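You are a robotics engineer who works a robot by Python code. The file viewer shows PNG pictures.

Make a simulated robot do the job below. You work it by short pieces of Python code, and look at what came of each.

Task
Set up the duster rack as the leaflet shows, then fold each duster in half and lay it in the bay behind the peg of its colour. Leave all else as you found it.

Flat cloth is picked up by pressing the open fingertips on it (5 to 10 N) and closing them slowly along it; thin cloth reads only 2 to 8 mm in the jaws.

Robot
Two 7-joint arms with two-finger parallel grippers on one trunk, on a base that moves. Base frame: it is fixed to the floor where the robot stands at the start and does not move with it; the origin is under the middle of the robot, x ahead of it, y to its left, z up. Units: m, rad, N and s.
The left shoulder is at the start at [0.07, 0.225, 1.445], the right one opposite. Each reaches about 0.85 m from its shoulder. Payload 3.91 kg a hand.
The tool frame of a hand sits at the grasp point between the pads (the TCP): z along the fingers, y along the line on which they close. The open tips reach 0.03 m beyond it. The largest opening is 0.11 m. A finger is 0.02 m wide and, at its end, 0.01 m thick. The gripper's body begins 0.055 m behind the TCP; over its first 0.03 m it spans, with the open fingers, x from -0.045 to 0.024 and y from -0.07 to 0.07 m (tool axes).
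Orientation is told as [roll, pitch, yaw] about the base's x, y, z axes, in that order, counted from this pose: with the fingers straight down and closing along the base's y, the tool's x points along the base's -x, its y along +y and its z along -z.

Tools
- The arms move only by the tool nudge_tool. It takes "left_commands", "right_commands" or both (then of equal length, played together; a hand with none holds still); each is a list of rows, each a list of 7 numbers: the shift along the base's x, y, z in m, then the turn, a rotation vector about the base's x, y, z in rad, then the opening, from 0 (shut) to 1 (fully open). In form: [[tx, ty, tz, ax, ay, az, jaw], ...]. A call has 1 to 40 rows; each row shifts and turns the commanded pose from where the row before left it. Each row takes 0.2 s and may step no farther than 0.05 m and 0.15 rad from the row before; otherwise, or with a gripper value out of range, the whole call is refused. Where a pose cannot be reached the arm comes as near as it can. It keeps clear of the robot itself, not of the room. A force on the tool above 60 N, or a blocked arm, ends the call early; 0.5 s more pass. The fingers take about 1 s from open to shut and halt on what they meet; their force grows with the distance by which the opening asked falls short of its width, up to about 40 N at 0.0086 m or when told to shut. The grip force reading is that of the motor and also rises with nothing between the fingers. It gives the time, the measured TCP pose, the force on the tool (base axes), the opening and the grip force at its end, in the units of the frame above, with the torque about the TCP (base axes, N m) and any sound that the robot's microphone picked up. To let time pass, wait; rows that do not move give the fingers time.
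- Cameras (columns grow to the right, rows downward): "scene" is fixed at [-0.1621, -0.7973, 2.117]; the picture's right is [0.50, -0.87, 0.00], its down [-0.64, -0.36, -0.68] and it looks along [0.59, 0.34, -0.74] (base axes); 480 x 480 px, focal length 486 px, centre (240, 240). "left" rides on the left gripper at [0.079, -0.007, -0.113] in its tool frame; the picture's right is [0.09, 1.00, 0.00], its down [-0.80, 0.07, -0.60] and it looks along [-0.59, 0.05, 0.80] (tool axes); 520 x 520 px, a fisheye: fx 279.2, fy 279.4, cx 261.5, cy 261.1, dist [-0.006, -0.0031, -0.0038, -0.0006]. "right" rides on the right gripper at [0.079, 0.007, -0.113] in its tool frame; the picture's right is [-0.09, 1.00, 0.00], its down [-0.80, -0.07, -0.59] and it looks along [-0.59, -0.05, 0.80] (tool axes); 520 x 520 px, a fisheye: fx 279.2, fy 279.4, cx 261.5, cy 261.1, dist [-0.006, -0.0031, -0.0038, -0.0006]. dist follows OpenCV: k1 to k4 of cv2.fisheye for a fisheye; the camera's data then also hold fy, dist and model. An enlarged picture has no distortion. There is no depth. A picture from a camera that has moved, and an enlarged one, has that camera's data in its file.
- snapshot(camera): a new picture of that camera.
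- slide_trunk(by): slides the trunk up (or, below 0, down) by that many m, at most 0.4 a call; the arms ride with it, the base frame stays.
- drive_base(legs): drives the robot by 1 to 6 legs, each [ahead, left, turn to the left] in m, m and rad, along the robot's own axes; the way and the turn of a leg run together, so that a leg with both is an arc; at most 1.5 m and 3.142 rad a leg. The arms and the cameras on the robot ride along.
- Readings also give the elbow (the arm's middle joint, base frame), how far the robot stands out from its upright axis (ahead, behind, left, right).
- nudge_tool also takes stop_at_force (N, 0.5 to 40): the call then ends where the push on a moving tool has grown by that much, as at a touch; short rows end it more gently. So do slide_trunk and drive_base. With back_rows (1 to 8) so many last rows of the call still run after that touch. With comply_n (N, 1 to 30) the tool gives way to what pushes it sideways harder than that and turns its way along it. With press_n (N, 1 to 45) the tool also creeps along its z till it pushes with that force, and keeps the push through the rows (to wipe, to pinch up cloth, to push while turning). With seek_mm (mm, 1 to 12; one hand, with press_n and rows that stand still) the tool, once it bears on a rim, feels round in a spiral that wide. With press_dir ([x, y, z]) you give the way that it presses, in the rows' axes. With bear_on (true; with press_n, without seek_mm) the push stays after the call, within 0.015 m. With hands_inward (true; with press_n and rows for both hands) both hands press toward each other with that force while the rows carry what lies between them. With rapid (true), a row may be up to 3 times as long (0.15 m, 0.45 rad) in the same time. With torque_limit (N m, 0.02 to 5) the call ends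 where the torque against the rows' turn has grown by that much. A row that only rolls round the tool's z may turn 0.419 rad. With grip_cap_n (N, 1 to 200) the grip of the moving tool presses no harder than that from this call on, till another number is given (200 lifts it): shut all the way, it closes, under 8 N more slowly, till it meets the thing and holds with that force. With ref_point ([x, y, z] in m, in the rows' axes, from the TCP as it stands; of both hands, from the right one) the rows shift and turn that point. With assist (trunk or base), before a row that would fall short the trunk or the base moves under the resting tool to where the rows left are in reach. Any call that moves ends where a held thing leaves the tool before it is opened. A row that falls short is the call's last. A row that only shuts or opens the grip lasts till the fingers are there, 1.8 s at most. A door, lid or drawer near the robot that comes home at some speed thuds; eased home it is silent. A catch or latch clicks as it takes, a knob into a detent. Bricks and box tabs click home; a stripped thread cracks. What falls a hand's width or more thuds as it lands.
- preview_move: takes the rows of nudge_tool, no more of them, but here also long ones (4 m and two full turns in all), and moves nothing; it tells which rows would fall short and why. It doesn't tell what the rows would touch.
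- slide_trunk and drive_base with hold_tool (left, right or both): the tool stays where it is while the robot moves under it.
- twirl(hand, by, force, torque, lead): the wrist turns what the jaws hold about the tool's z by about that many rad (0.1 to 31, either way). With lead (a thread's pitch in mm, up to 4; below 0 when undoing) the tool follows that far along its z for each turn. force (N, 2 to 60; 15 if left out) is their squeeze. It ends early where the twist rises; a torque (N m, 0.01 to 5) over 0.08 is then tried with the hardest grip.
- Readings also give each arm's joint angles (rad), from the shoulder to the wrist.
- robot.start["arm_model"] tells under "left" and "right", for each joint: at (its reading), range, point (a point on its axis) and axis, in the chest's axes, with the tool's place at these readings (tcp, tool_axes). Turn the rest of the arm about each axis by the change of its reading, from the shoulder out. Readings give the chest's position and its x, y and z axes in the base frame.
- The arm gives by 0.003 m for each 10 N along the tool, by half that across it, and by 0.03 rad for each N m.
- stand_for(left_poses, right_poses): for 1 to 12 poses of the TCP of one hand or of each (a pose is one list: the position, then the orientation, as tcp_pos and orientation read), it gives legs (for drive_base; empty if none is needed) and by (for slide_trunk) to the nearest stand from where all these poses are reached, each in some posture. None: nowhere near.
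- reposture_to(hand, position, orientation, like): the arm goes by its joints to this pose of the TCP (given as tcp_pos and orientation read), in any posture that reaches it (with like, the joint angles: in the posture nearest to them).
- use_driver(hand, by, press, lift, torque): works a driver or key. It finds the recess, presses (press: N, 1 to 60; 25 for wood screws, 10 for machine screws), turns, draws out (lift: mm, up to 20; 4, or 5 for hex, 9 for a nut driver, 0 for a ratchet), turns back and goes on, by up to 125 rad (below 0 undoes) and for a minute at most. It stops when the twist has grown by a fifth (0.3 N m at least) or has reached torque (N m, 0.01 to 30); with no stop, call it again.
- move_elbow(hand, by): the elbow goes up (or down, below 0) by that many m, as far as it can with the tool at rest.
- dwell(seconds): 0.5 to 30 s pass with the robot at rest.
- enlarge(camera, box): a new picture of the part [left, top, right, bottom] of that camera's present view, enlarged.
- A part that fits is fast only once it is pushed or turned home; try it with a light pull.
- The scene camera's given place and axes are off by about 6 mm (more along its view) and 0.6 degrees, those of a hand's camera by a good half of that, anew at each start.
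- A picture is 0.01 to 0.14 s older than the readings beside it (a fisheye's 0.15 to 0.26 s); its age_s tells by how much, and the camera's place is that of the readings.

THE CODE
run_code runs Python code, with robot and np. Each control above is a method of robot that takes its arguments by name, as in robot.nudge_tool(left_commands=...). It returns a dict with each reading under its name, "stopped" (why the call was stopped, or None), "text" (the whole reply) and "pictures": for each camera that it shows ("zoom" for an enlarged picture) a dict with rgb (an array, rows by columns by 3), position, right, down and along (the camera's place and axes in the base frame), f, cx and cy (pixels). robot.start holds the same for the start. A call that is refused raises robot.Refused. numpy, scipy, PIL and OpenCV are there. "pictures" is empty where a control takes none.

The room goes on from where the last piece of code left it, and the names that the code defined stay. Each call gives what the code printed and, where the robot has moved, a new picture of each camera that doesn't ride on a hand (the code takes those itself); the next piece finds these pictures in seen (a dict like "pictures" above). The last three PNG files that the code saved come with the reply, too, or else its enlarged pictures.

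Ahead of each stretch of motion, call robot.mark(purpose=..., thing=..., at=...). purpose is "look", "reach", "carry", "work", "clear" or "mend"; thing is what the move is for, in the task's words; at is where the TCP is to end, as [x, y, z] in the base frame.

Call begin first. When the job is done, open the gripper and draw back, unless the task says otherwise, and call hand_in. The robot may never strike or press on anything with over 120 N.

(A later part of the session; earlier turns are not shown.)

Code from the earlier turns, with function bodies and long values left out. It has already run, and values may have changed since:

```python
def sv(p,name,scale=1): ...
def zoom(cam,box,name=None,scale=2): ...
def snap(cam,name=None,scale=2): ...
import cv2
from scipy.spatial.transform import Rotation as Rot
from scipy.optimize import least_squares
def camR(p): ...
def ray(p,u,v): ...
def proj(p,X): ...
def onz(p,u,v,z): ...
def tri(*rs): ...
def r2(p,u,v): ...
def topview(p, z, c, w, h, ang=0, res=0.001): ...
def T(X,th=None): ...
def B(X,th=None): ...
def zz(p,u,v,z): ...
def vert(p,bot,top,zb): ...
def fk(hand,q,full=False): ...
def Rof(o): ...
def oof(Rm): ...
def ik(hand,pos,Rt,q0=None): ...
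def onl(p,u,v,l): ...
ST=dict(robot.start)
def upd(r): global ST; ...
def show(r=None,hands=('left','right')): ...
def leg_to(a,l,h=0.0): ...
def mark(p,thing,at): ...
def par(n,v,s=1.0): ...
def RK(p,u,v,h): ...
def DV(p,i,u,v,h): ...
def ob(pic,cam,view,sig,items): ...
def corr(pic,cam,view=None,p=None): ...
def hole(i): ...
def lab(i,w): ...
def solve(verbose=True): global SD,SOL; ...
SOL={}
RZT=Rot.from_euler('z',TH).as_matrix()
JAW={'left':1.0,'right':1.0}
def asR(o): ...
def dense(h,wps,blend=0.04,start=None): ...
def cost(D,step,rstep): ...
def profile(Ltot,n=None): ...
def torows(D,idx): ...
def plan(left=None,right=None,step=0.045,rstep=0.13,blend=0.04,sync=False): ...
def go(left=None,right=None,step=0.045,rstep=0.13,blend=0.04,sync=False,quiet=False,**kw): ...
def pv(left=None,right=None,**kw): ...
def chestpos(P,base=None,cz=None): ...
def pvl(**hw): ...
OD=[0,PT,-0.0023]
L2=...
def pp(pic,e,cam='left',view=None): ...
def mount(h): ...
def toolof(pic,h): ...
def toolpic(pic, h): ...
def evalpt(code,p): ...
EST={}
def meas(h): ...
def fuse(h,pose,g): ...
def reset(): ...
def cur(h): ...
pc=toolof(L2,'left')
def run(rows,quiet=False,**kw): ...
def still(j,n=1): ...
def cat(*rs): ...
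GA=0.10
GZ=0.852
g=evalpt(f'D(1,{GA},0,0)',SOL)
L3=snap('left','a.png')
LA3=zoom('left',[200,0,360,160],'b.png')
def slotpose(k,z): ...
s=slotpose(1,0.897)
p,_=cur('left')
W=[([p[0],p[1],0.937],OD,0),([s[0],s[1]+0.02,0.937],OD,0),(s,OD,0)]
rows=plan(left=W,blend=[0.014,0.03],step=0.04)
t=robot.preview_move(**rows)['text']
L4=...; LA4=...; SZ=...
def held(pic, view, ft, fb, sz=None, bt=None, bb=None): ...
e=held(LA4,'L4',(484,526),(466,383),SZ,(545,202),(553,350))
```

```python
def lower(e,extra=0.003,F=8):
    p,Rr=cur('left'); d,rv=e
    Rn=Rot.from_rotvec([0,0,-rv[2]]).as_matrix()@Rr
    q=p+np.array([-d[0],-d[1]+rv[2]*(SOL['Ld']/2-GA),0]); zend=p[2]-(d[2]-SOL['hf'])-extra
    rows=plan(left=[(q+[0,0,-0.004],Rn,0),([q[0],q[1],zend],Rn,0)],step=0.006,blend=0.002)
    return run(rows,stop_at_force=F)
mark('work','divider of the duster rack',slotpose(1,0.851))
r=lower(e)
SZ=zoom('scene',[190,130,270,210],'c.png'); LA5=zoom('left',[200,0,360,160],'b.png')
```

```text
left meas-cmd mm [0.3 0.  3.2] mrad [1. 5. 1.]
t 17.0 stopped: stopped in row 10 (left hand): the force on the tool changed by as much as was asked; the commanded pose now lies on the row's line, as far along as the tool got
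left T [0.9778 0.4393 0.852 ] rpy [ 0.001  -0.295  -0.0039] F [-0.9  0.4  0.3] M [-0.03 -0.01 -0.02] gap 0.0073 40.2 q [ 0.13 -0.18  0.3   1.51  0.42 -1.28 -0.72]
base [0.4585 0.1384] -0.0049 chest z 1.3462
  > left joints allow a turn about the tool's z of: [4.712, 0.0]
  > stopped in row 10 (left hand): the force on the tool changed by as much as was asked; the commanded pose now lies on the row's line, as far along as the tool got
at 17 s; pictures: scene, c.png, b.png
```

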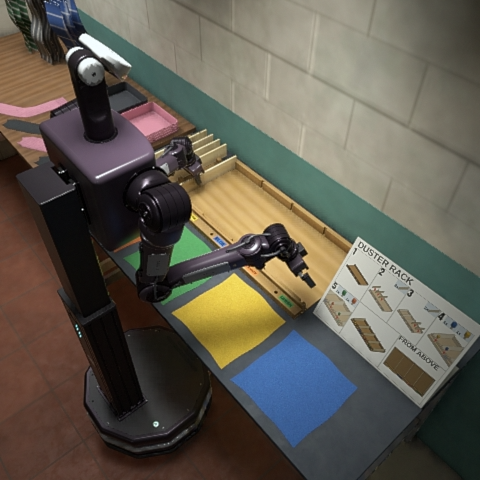

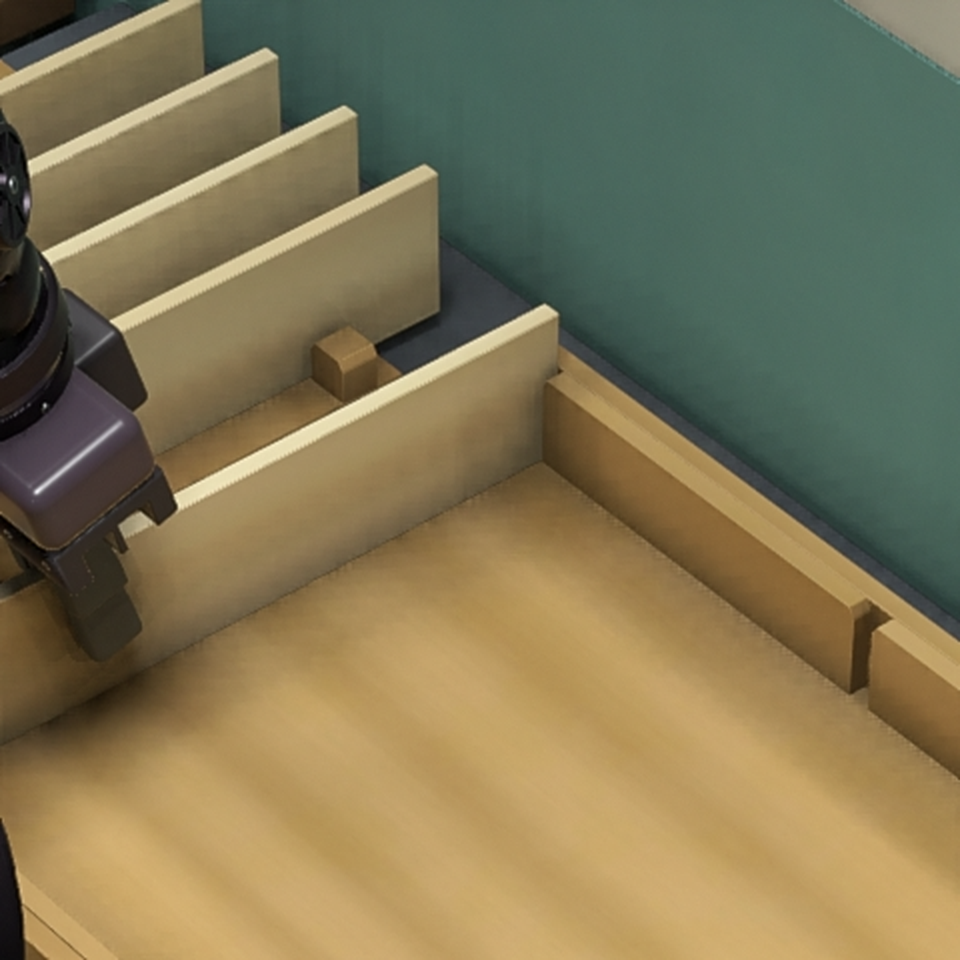

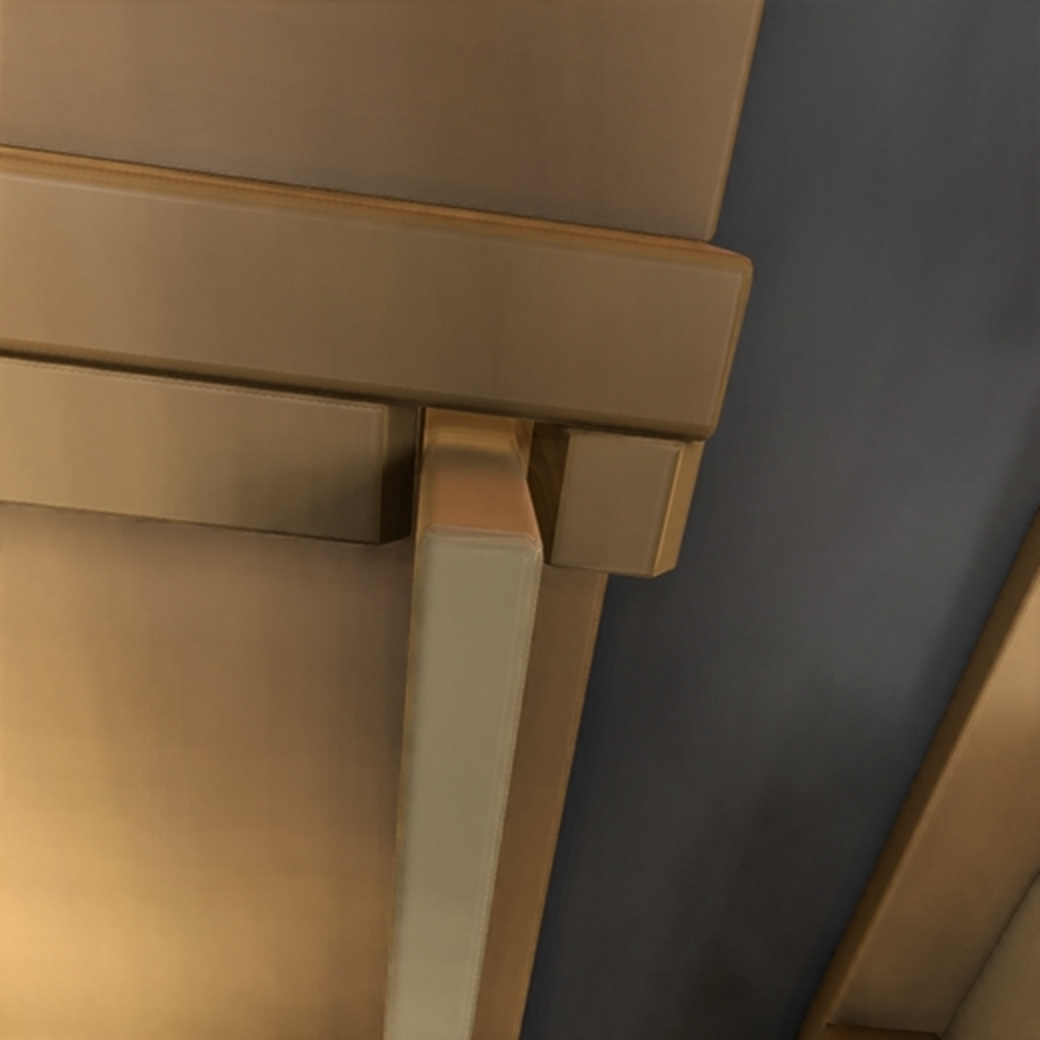

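```python
r=run({'left_commands':[[0,0,-0.002,0,0,0,0]]*5},stop_at_force=20)
r=run({'left_commands':[[0,0,0.0015,0,0,0,0]]*2+still(0,3)})
```

```text
left meas-cmd mm [ 0.  -0.3  9.8] mrad [ 5. -4.  2.]
t 18.3 stopped: None
left T [0.9778 0.439  0.8518] rpy [ 0.006  -0.299  -0.0029] F [-5.4  0.9 18.6] M [-0.02  0.39  0.02] gap 0.0073 39.4 q [ 0.13 -0.16  0.29  1.5   0.37 -1.28 -0.67]
base [0.4584 0.1384] -0.0049 chest z 1.3461
  > left joints allow a turn about the tool's z of: [4.887, 0.0]
left meas-cmd mm [ 0.   0.  -2.9] mrad [0. 0. 1.]
t 19.4 stopped: None
left T [0.9778 0.439  0.8519] rpy [ 0.006  -0.299  -0.0019] F [-7.4  0.2 11.3] M [ 0.01  0.04 -0.04] gap 0.0073 40.1 q [ 0.13 -0.16  0.29  1.5   0.37 -1.28 -0.67]
base [0.4585 0.1385] -0.0049 chest z 1.3458
  > left joints allow a turn about the tool's z of: [4.712, 0.0]
at 19 s; pictures: scene
```

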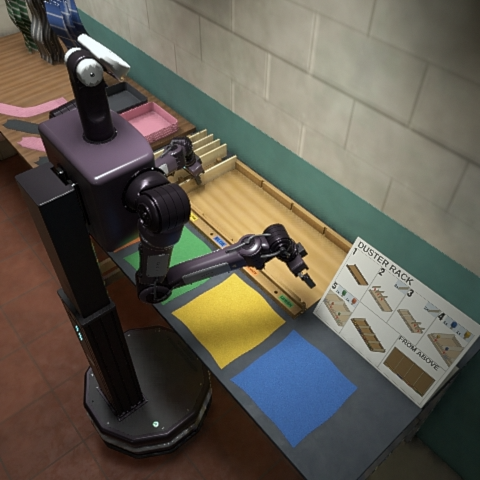

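```python
p,Rr=EST['left']; EST['left']=(np.array([p[0],p[1],0.845]),Rr)
r=run({'left_commands':[[0,0,0.0035,0,0,0,0]]*3+still(0,3)})
print(EST['left'][0])
```

```text
left meas-cmd mm [0.1 0.3 0.5] mrad [-5.  8. -3.]
t 20.8 stopped: None
left T [0.9779 0.4393 0.856 ] rpy [ 0.001  -0.291  -0.0039] F [-1.3 -1.3 -1.2] M [-0.03  0.26  0.  ] gap 0.0073 40.1 q [ 0.13 -0.15  0.28  1.52  0.38 -1.3  -0.66]
base [0.4585 0.1384] -0.0049 chest z 1.3446
  > left joints allow a turn about the tool's z of: [4.712, -0.175]
[0.9778 0.4391 0.8556]
at 21 s; pictures: scene
```

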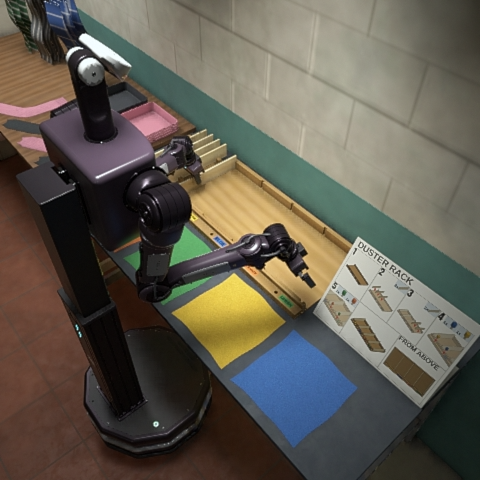

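```python
r=run({'left_commands':[[0,0,-0.003,0,0,0,0]]*4},stop_at_force=8)
def pickpose(i,ga=None):
    g=evalpt(f'D({i},{ga or GA},0,0)',SOL); g[2]=GZ; return g
def release_and_next(i,OJ=0.25):
    p,_=cur('left'); g=pickpose(i)
    mark('clear','divider of the duster rack',[p[0],p[1],0.915])
    run({'left_commands':still(OJ)},quiet=True)
    mark('reach','divider of the duster rack',g)
    W=[([p[0],p[1],0.925],OD,OJ),([g[0],g[1],0.925],OD,OJ),(g+[0,0,0.03],OD,OJ),(g,OD,OJ)]
    rows=plan(left=W,blend=[0.02,0.018,0.0],step=0.04); t=robot.preview_move(**rows)['text']; print(t)
    assert 'every row' in t
    rows['left_commands']+=still(0)
    return run(rows)
if abs(ST['left_tcp_pos'][2]-0.852)<0.002:
    r=release_and_next(2)
    L5=snap('left','a.png'); SZ=zoom('scene',[160,120,280,240],'c.png')
```

```text
left meas-cmd mm [-0.1  0.1  8.7] mrad [-3. -1.  1.]
t 22.1 stopped: stopped in row 4 (left hand): the force on the tool changed by as much as was asked; the commanded pose now lies on the row's line, as far along as the tool got
left T [0.9778 0.4392 0.8523] rpy [ 0.002  -0.298  -0.0009] F [-0.  -0.9 -1.4] M [-0.05  0.04  0.01] gap 0.0073 40.2 q [ 0.12 -0.16  0.29  1.52  0.37 -1.28 -0.67]
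base [0.4585 0.1384] -0.0049 chest z 1.3446
  > left joints allow a turn about the tool's z of: [4.712, 0.0]
  > stopped in row 4 (left hand): the force on the tool changed by as much as was asked; the commanded pose now lies on the row's line, as far along as the tool got
every row is in reach
left meas-cmd mm [ 0.9  0.7 -1.7] mrad [-1.  2.  0.]
t 26.7 stopped: None
left T [0.999  0.6664 0.8503] rpy [-0.001  -0.298  -0.0019] F [ 0.  -1.6  0.2] M [-0.08  0.05  0.08] gap 0.0076 40.2 q [ 0.49  0.15  0.8   1.01  0.1  -1.25 -0.91]
base [0.4585 0.1384] -0.0049 chest z 1.3438
  > left joints allow a turn about the tool's z of: [5.061, -6.109]
at 27 s; pictures: scene, a.png, c.png
```

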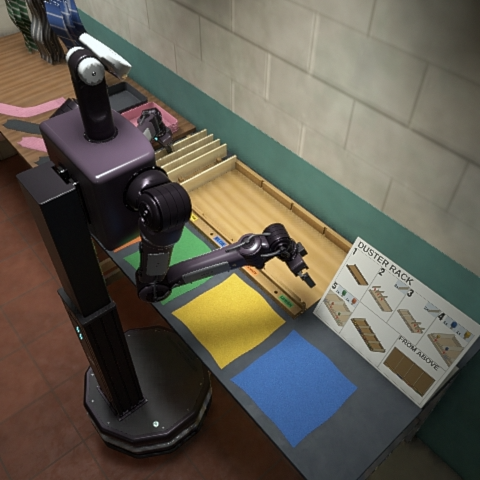

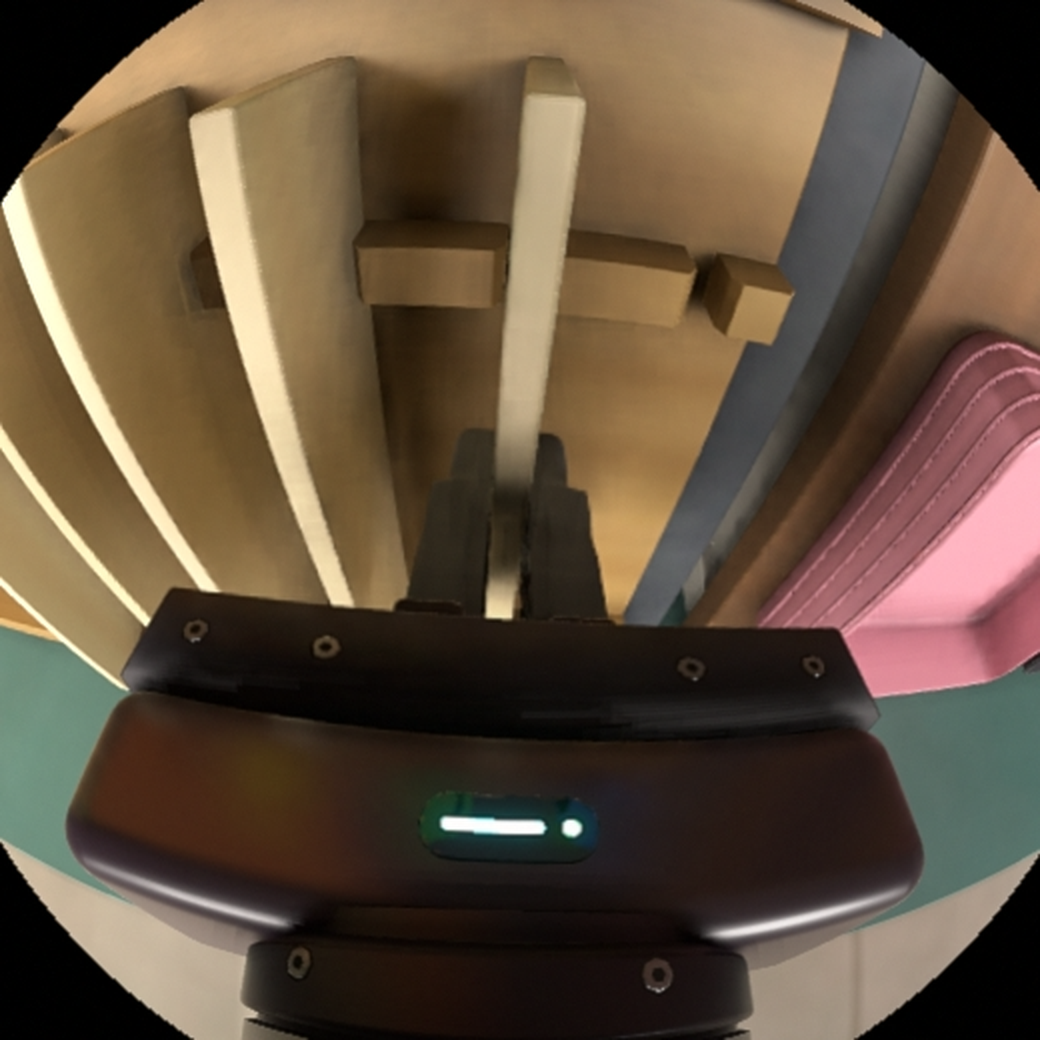

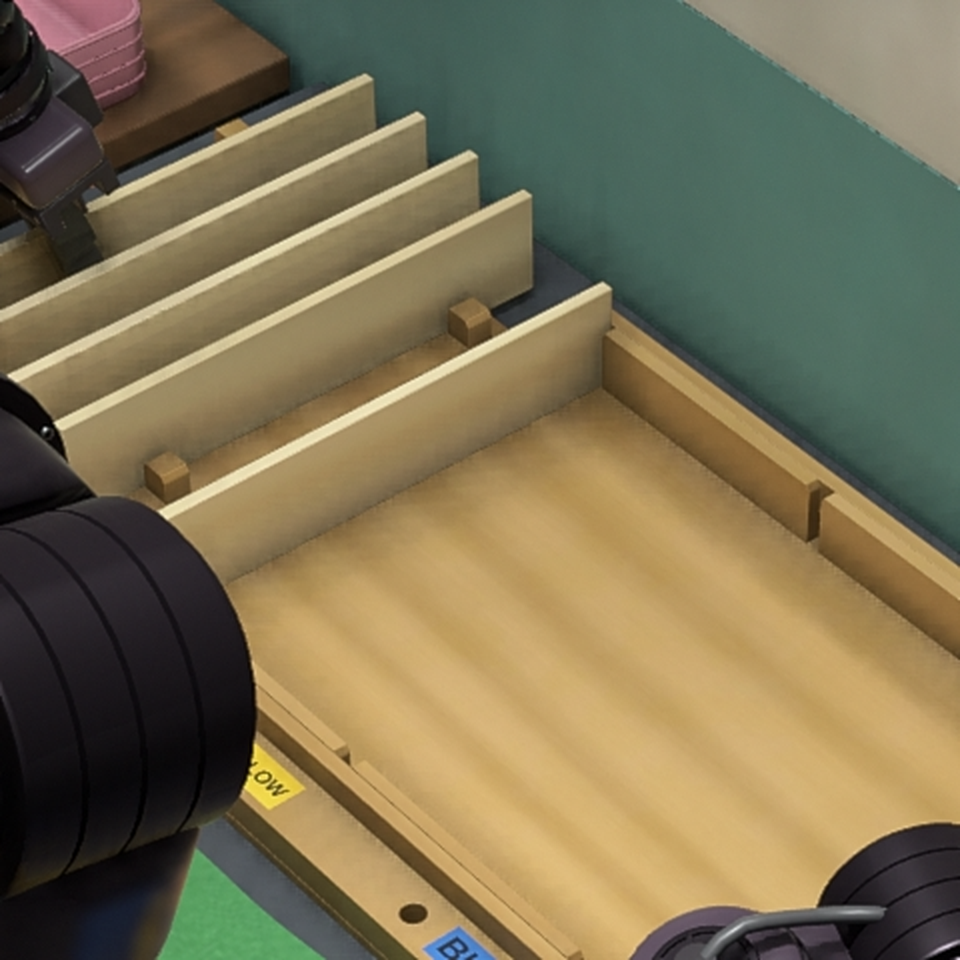

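```python
def carry(k,da=0.0):
    s=slotpose(k,0.897)+[da,0,0]; p,_=cur('left')
    W=[([p[0],p[1],0.937],OD,0),([s[0],s[1]+0.015,0.937],OD,0),(s,OD,0)]
    rows=plan(left=W,blend=[0.014,0.025],step=0.042); t=robot.preview_move(**rows)['text']; print(t)
    assert 'every row' in t
    mark('carry','divider of the duster rack',slotpose(k,0.851))
    return run(rows)
carry(2,0.001)
L6=snap('left','a.png'); LA6=zoom('left',[200,0,360,160],'b.png'); SZ=zoom('scene',[215,145,295,225],'c.png')
```

```text
every row is in reach
left meas-cmd mm [3.5 3.1 0.1] mrad [ 2.  2. -4.]
t 30.6 stopped: None
left T [0.9817 0.2706 0.8971] rpy [ 0.002  -0.298  -0.0069] F [-0.7 -0.1 -1.3] M [-0.01  0.05  0.  ] gap 0.0076 40.0 q [ 0.12 -0.04 -0.33  1.59  0.6  -1.4  -0.27]
base [0.4585 0.1384] -0.0049 chest z 1.3455
  > left joints allow a turn about the tool's z of: [5.934, -0.698]
at 31 s; pictures: scene, a.png, b.png, c.png
```

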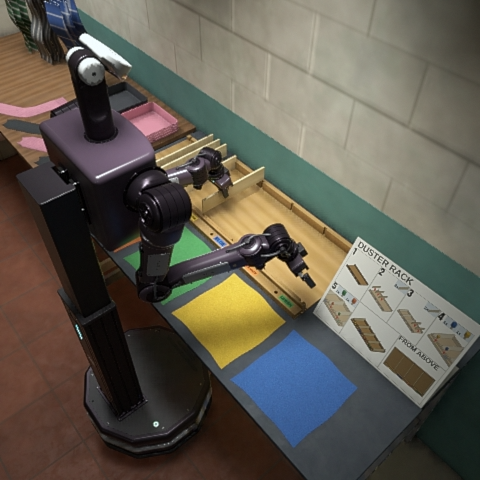

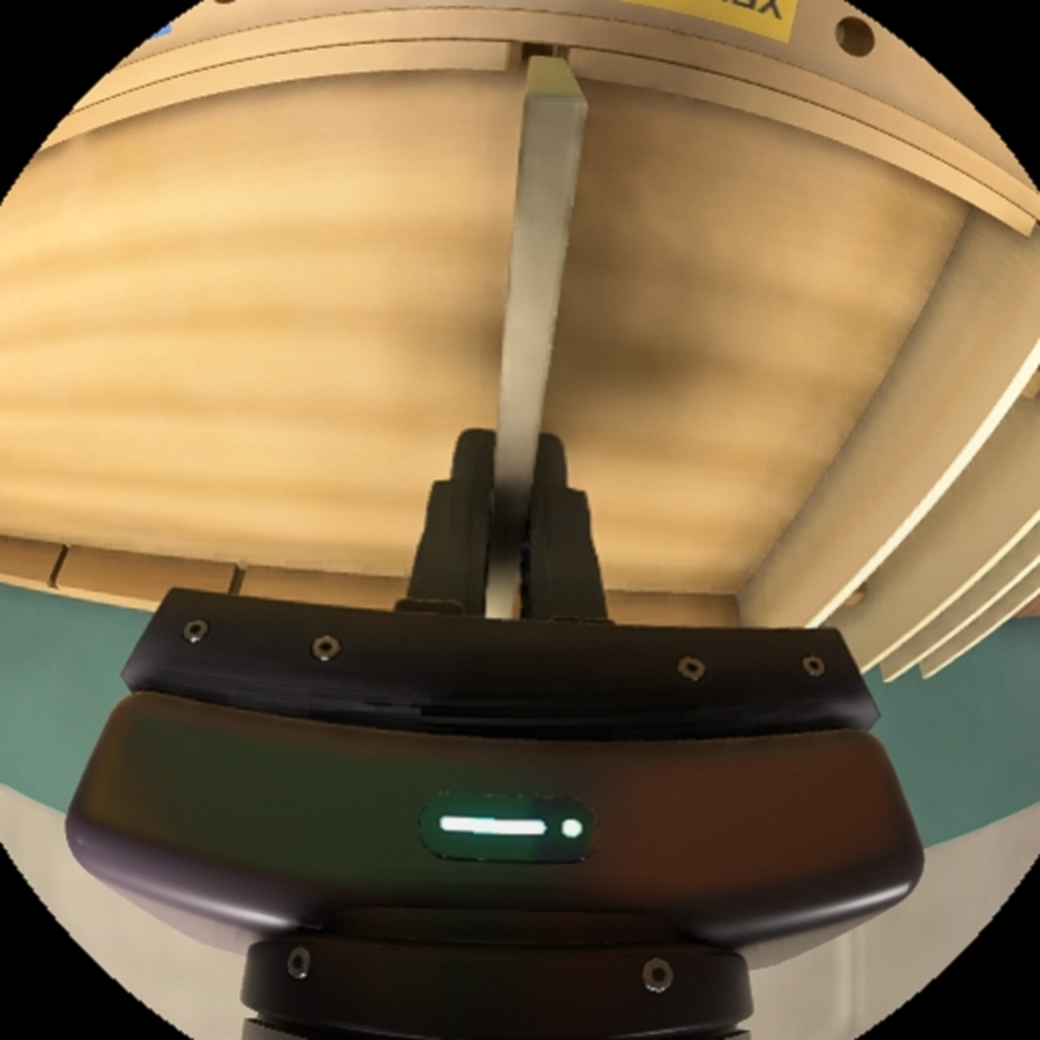

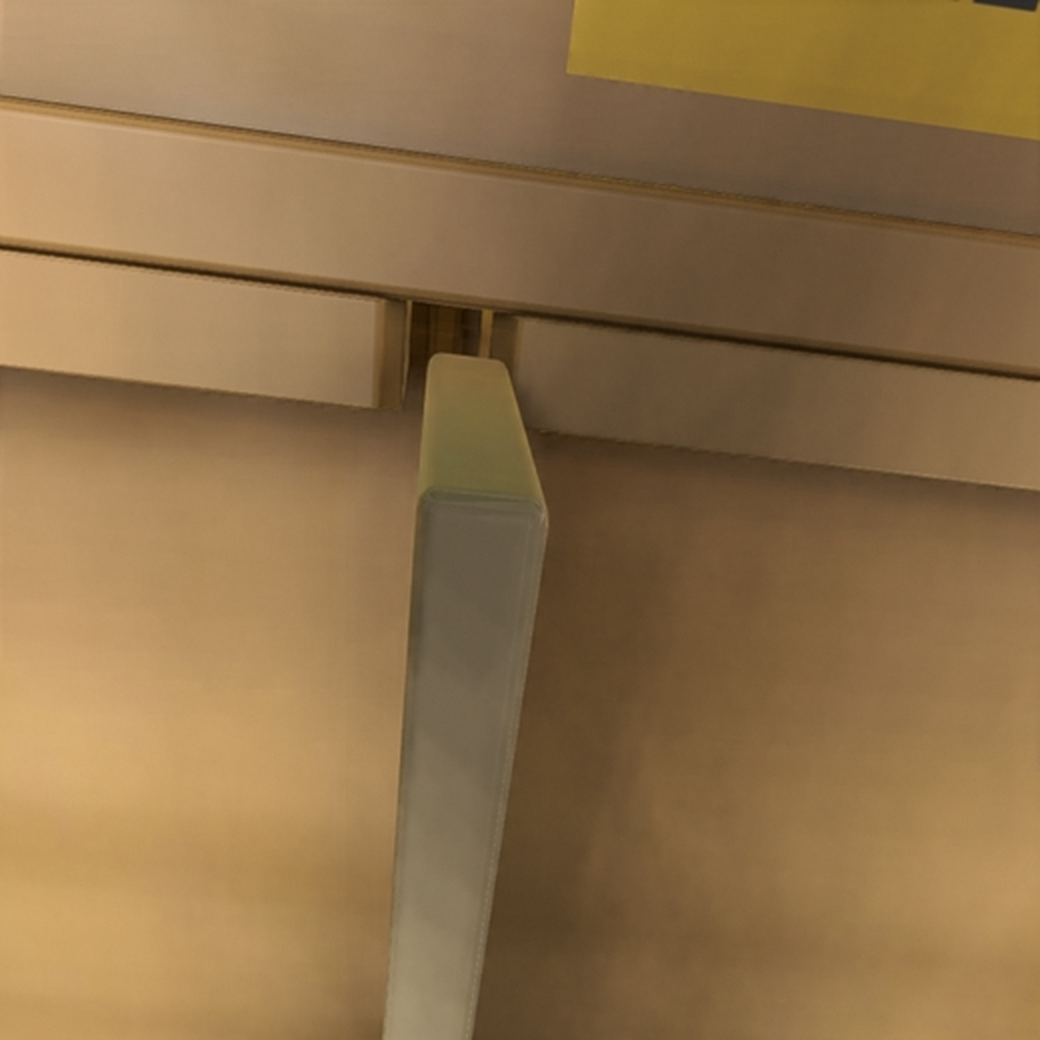

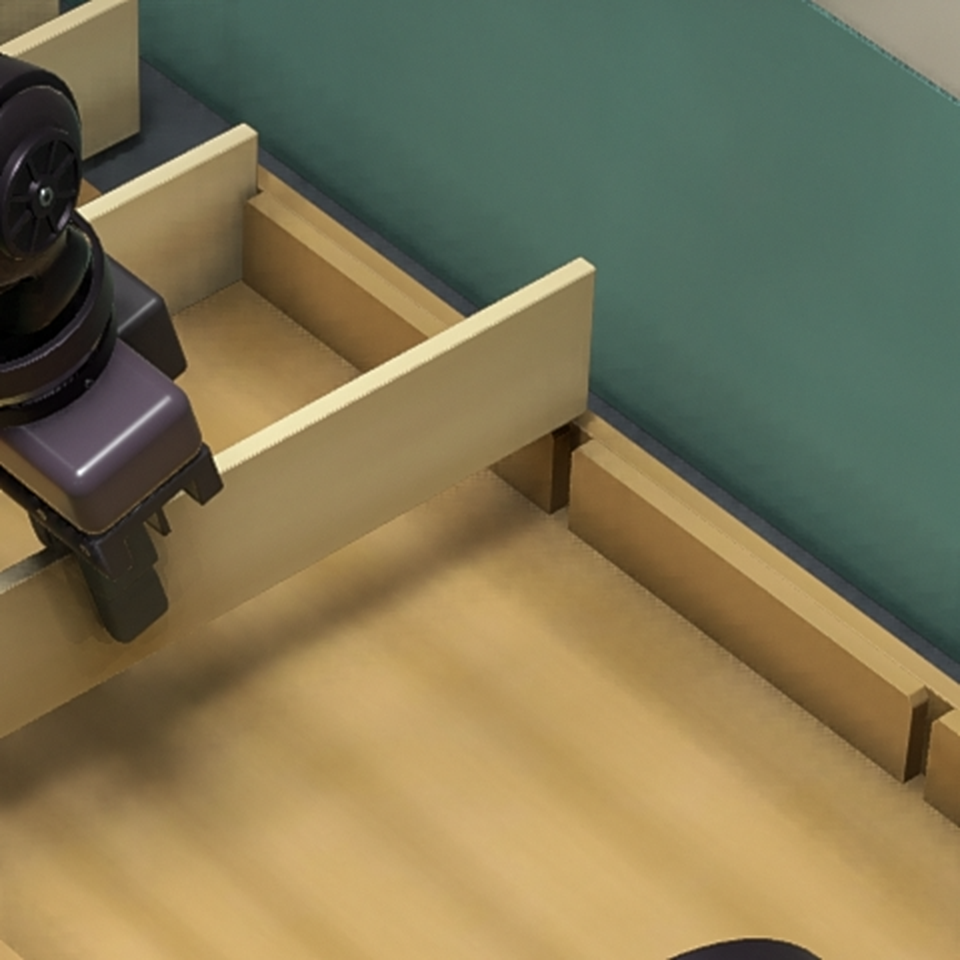

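```python
def pnp(view,groups,cam='left'):
    sg=np.r_[[0.0008]*3,[0.0015]*3]
    X=[[B(evalpt(e,SOL)) for e,_ in it] for _,_,it in groups]
    def f(x):
        p=dict(SOL)
        for i in range(3): p[f'{view}p{i}']=x[i]; p[f'{view}r{i}']=x[3+i]
        return np.concatenate([((np.atleast_2d(proj(corr(pic,cam,view,p),np.array(Xi)))-np.array([uv for _,uv in it])/2)/s).ravel() for (pic,s,it),Xi in zip(groups,X)]+[x/sg])
    s=least_squares(f,np.zeros(6),x_scale=0.001)
    for i in range(3): SOL[f'{view}p{i}']=s.x[i]; SOL[f'{view}r{i}']=s.x[3+i]
    print('pnp',(s.x*1e3).round(1),'res',s.fun[:-6].round(1))
def slotobs(k,fl,bl,fr):
    v=f'({3-k})*P'
    return [(f'R(-Hs,{v}-sw-ch,hr)',fl),(f'R(-Hi,{v}-sw-ch,hr)',bl),(f'R(-Hs,{v}+sw+ch,hr)',fr)]
pnp('L6',[(LA6,1.5,slotobs(2,(380,297),(374,406),(520,317))+[(lab(0,'BR'),(566,72))]),(L6,1.0,[(hole(0),(854,36)),('R(Hi,sw,hf)',(246,566)),('R(Hi,-P+sw,hf)',(72,546))])])
e=held(LA6,'L6',(485,495),(470,356),SZ,(589,262),(587,411))
```

```text
pnp [-0.2 -0.6 -2.6  1.6  0.7 -0.4] res [-0.4  0.6  0.4  0.9 -0.5 -0.2 -0.2 -1.7  1.  -0.3  1.   0.2 -0.6  0.1]
du,dv,h mm [ 1.   1.7 56.6] rpy mrad [ 1.5  4.4 -3. ] res [ 0.2 -0.2 -0.3  0.4  0.9  0.3  0.9 -0.3 -0.3  1.  -0.  -0.6]
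at 31 s; pictures: none, as the robot has not moved
```

```python
mark('work','divider of the duster rack',slotpose(2,0.851))
r=lower(e,extra=0.008,F=10)
SZ=zoom('scene',[215,145,295,225],'c.png'); LA5=zoom('left',[200,0,360,160],'b.png')
```

```text
left meas-cmd mm [0.5 1.1 8.7] mrad [ 3. -2. -0.]
t 33.7 stopped: stopped in row 12 (left hand): the force on the tool changed by as much as was asked; the commanded pose now lies on the row's line, as far along as the tool got
left T [0.9786 0.2674 0.8507] rpy [ 0.004  -0.301  -0.0019] F [1.6 4.1 0.6] M [0.03 0.01 0.08] gap 0.0076 40.8 q [ 0.09 -0.1  -0.27  1.48  0.54 -1.25 -0.27]
base [0.4585 0.1385] -0.0049 chest z 1.3462
  > left joints allow a turn about the tool's z of: [5.76, -0.175]
  > stopped in row 12 (left hand): the force on the tool changed by as much as was asked; the commanded pose now lies on the row's line, as far along as the tool got
at 34 s; pictures: scene, c.png, b.png
```

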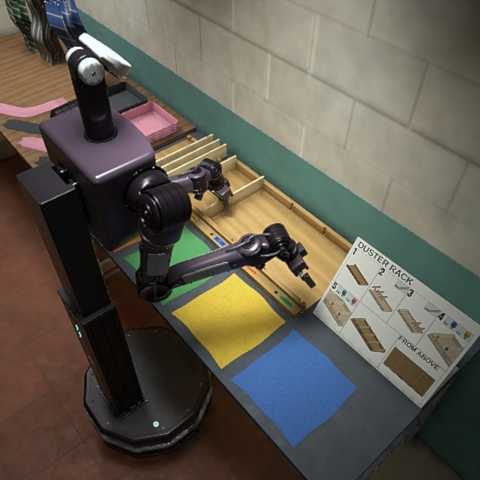

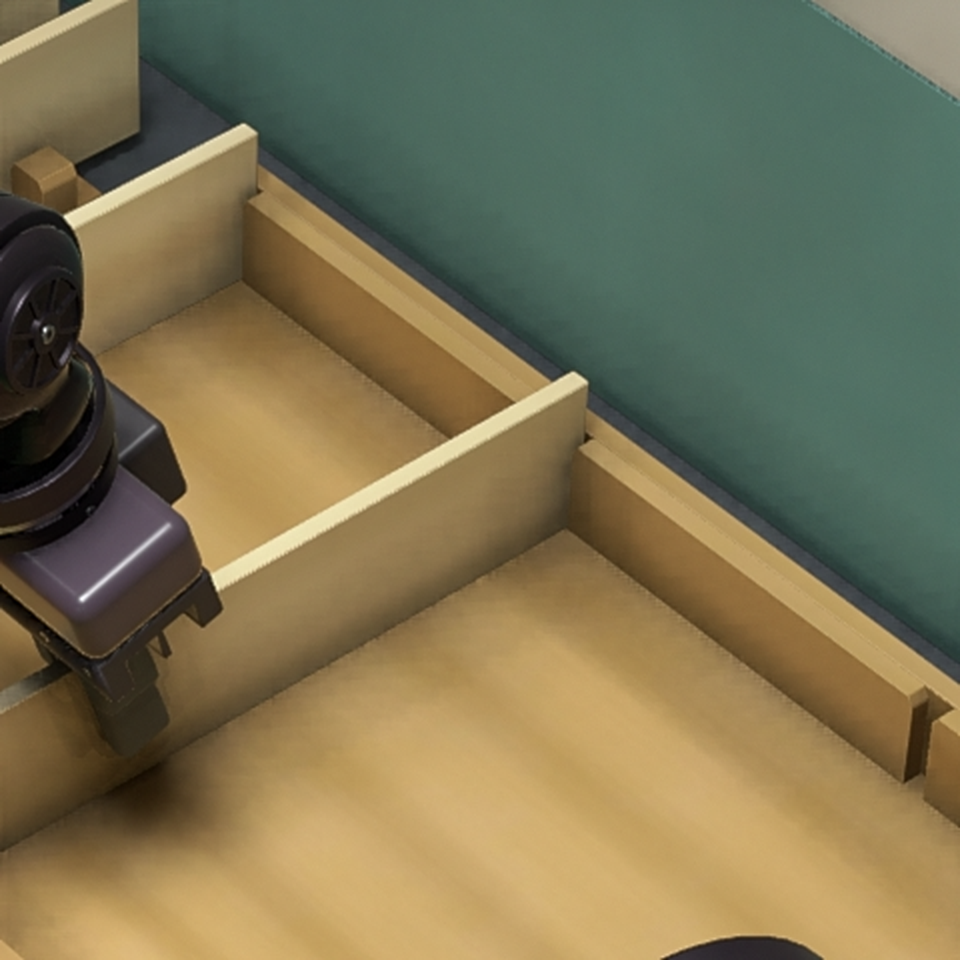

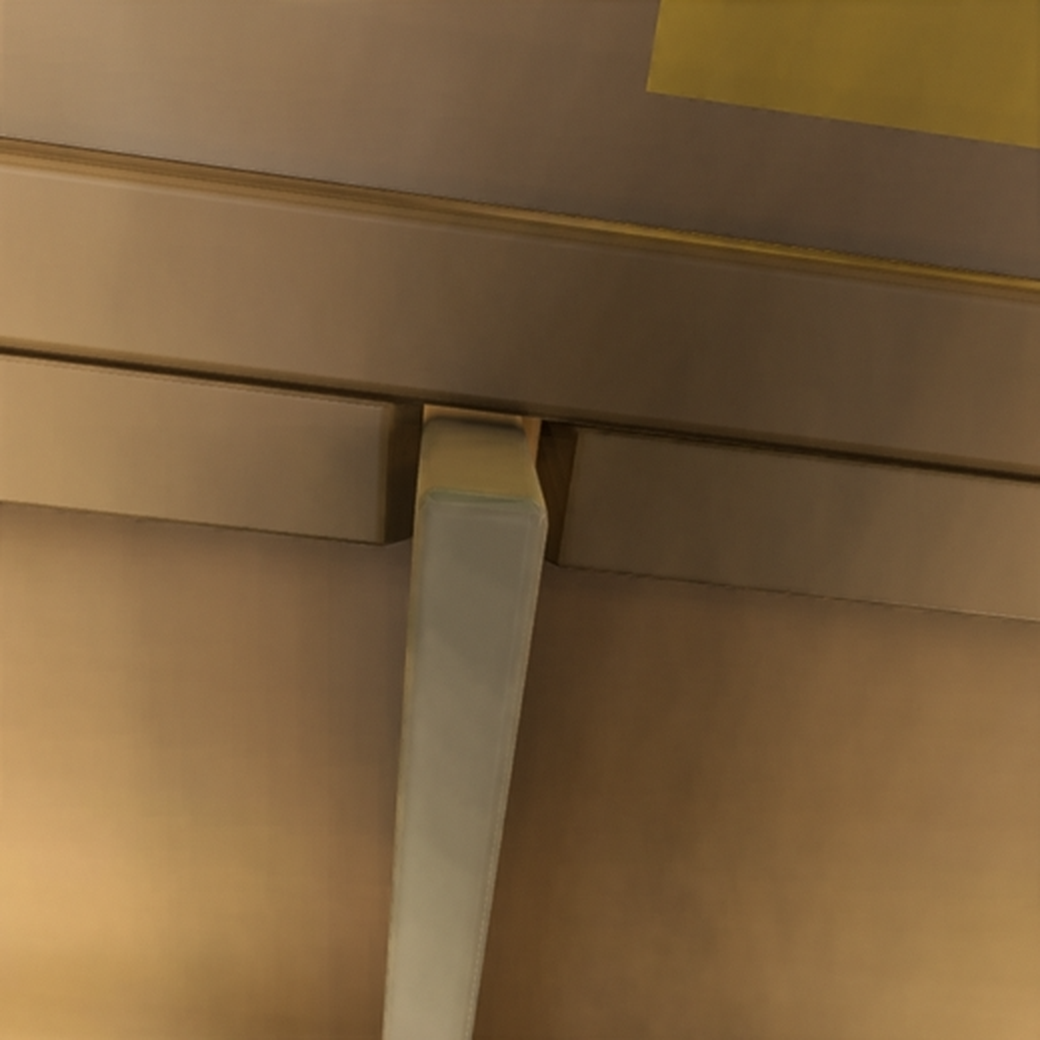

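```python
r=release_and_next(3)
assert 0.005<ST['left_finger_gap']<0.009
carry(3,0.0005)
L7=snap('left','a.png'); LA7=zoom('left',[200,0,360,160],'b.png'); SZ=zoom('scene',[245,165,325,245],'c.png')
```

```text
every row is in reach
left meas-cmd mm [-1.9 -0.3 -0.2] mrad [4. 1. 4.]
t 38.9 stopped: None
left T [0.9962 0.6195 0.8518] rpy [ 0.004  -0.299   0.0001] F [-0.   2.4  0.1] M [0.15 0.03 0.  ] gap 0.0076 39.8 q [ 0.41  0.05  0.72  1.17  0.12 -1.28 -0.83]
base [0.4585 0.1385] -0.0049 chest z 1.3451
  > left joints allow a turn about the tool's z of: [4.363, -6.109]
every row is in reach
left meas-cmd mm [-1.9 -2.  -0.4] mrad [-6. -1. -2.]
t 43.2 stopped: None
left T [0.9753 0.0937 0.8966] rpy [-0.006  -0.301  -0.0029] F [ 0.2  0.4 -0.8] M [-0.04  0.01  0.02] gap 0.0076 39.7 q [ 0.33 -0.11 -0.75  1.33  0.36 -1.41  0.4 ]
base [0.4585 0.1385] -0.0049 chest z 1.3451
  > left joints allow a turn about the tool's z of: [6.283, 0.0]
at 43 s; pictures: scene, a.png, b.png, c.png
```

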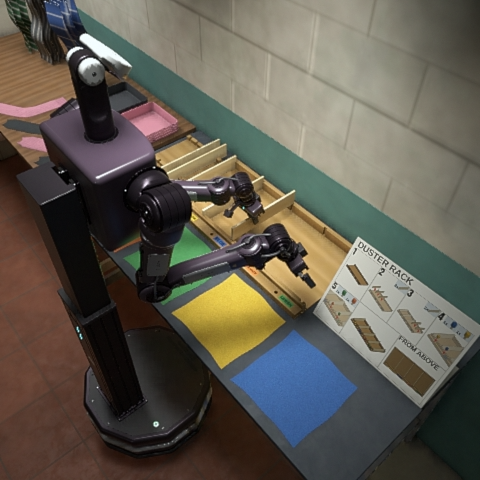

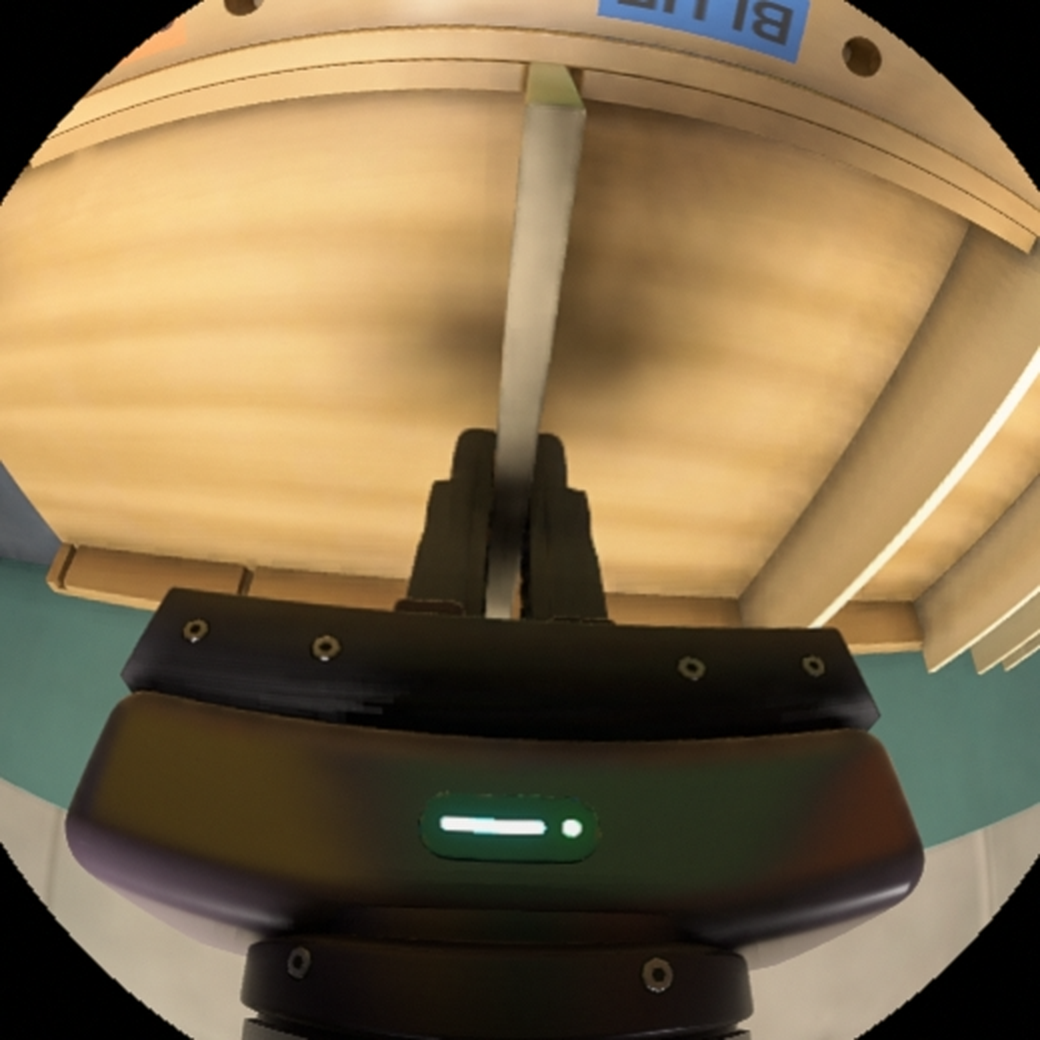

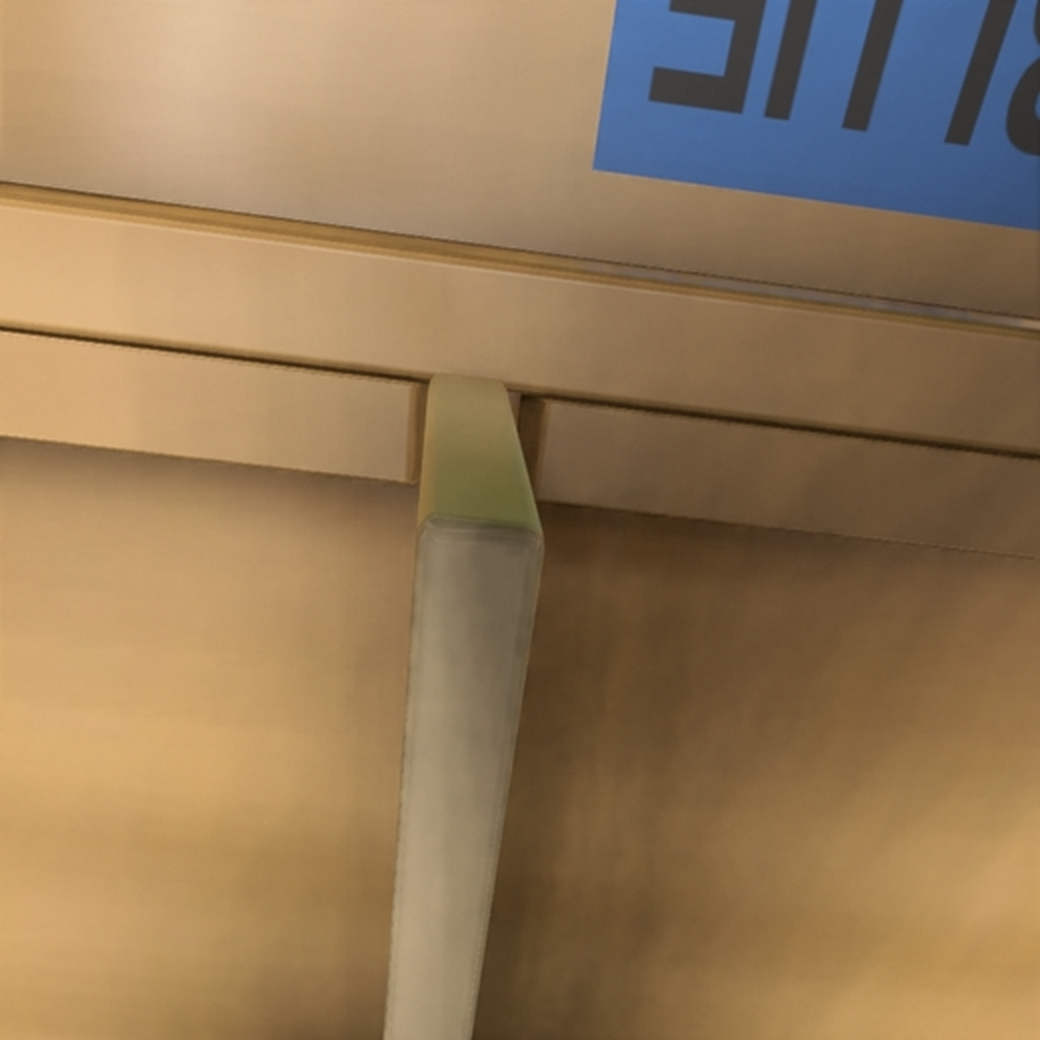

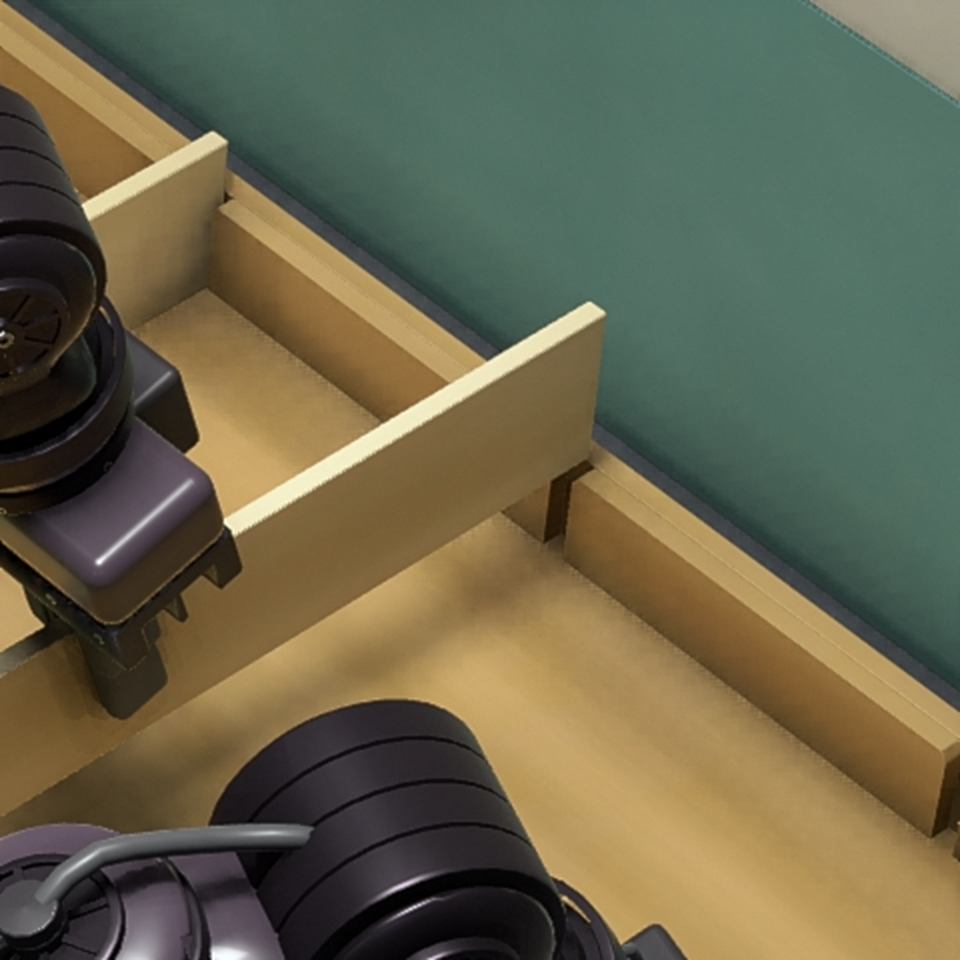

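```python
pnp('L7',[(LA7,1.5,slotobs(3,(410,381),(405,480),(549,400))+[(lab(1,'BR'),(592,169))]),(L7,1.0,[(hole(1),(861,56)),('R(Hi,-P+sw,hf)',(254,568)),('R(Hi,-2*P+sw,hf)',(77,546))])])
e=held(LA7,'L7',(484,522),(469,378),SZ,(597,307),(591,457))
```

```text
pnp [ 2.   0.4 -1.9  0.9  1.8  0.2] res [ 0.8  0.8  0.6  1.1 -1.2 -0.  -0.1 -2.1  1.6  0.1  0.7  0.2  0.4  0.5]
du,dv,h mm [-2.9 -2.3 54.5] rpy mrad [-3.2  1.1 -6.3] res [-0.1 -0.   0.1 -0.  -0.4 -0.6  0.2 -0.6  0.7  0.7 -0.7 -1. ]
at 43 s; pictures: none, as the robot has not moved
```

```python
LA7b=zoom('left',[200,0,360,160],'b.png'); SZb=zoom('scene',[245,165,325,245],'c.png')
print(LA7b['position']-LA7['position'])
g=lambda p:np.float32(cv2.cvtColor(p['rgb'],cv2.COLOR_RGB2GRAY))
print(cv2.phaseCorrelate(g(LA7)[:128,280:408],g(LA7b)[:128,280:408]), cv2.phaseCorrelate(g(SZ)[130:194,260:324],g(SZb)[130:194,260:324]))
```

```text
[0. 0. 0.]
((-0.008012736964872147, 0.04165857534535178), 0.9927137796767056) ((0.0032899062559188508, -0.021139432918914736), 0.9864288580138236)
at 43 s; pictures: b.png, c.png
```

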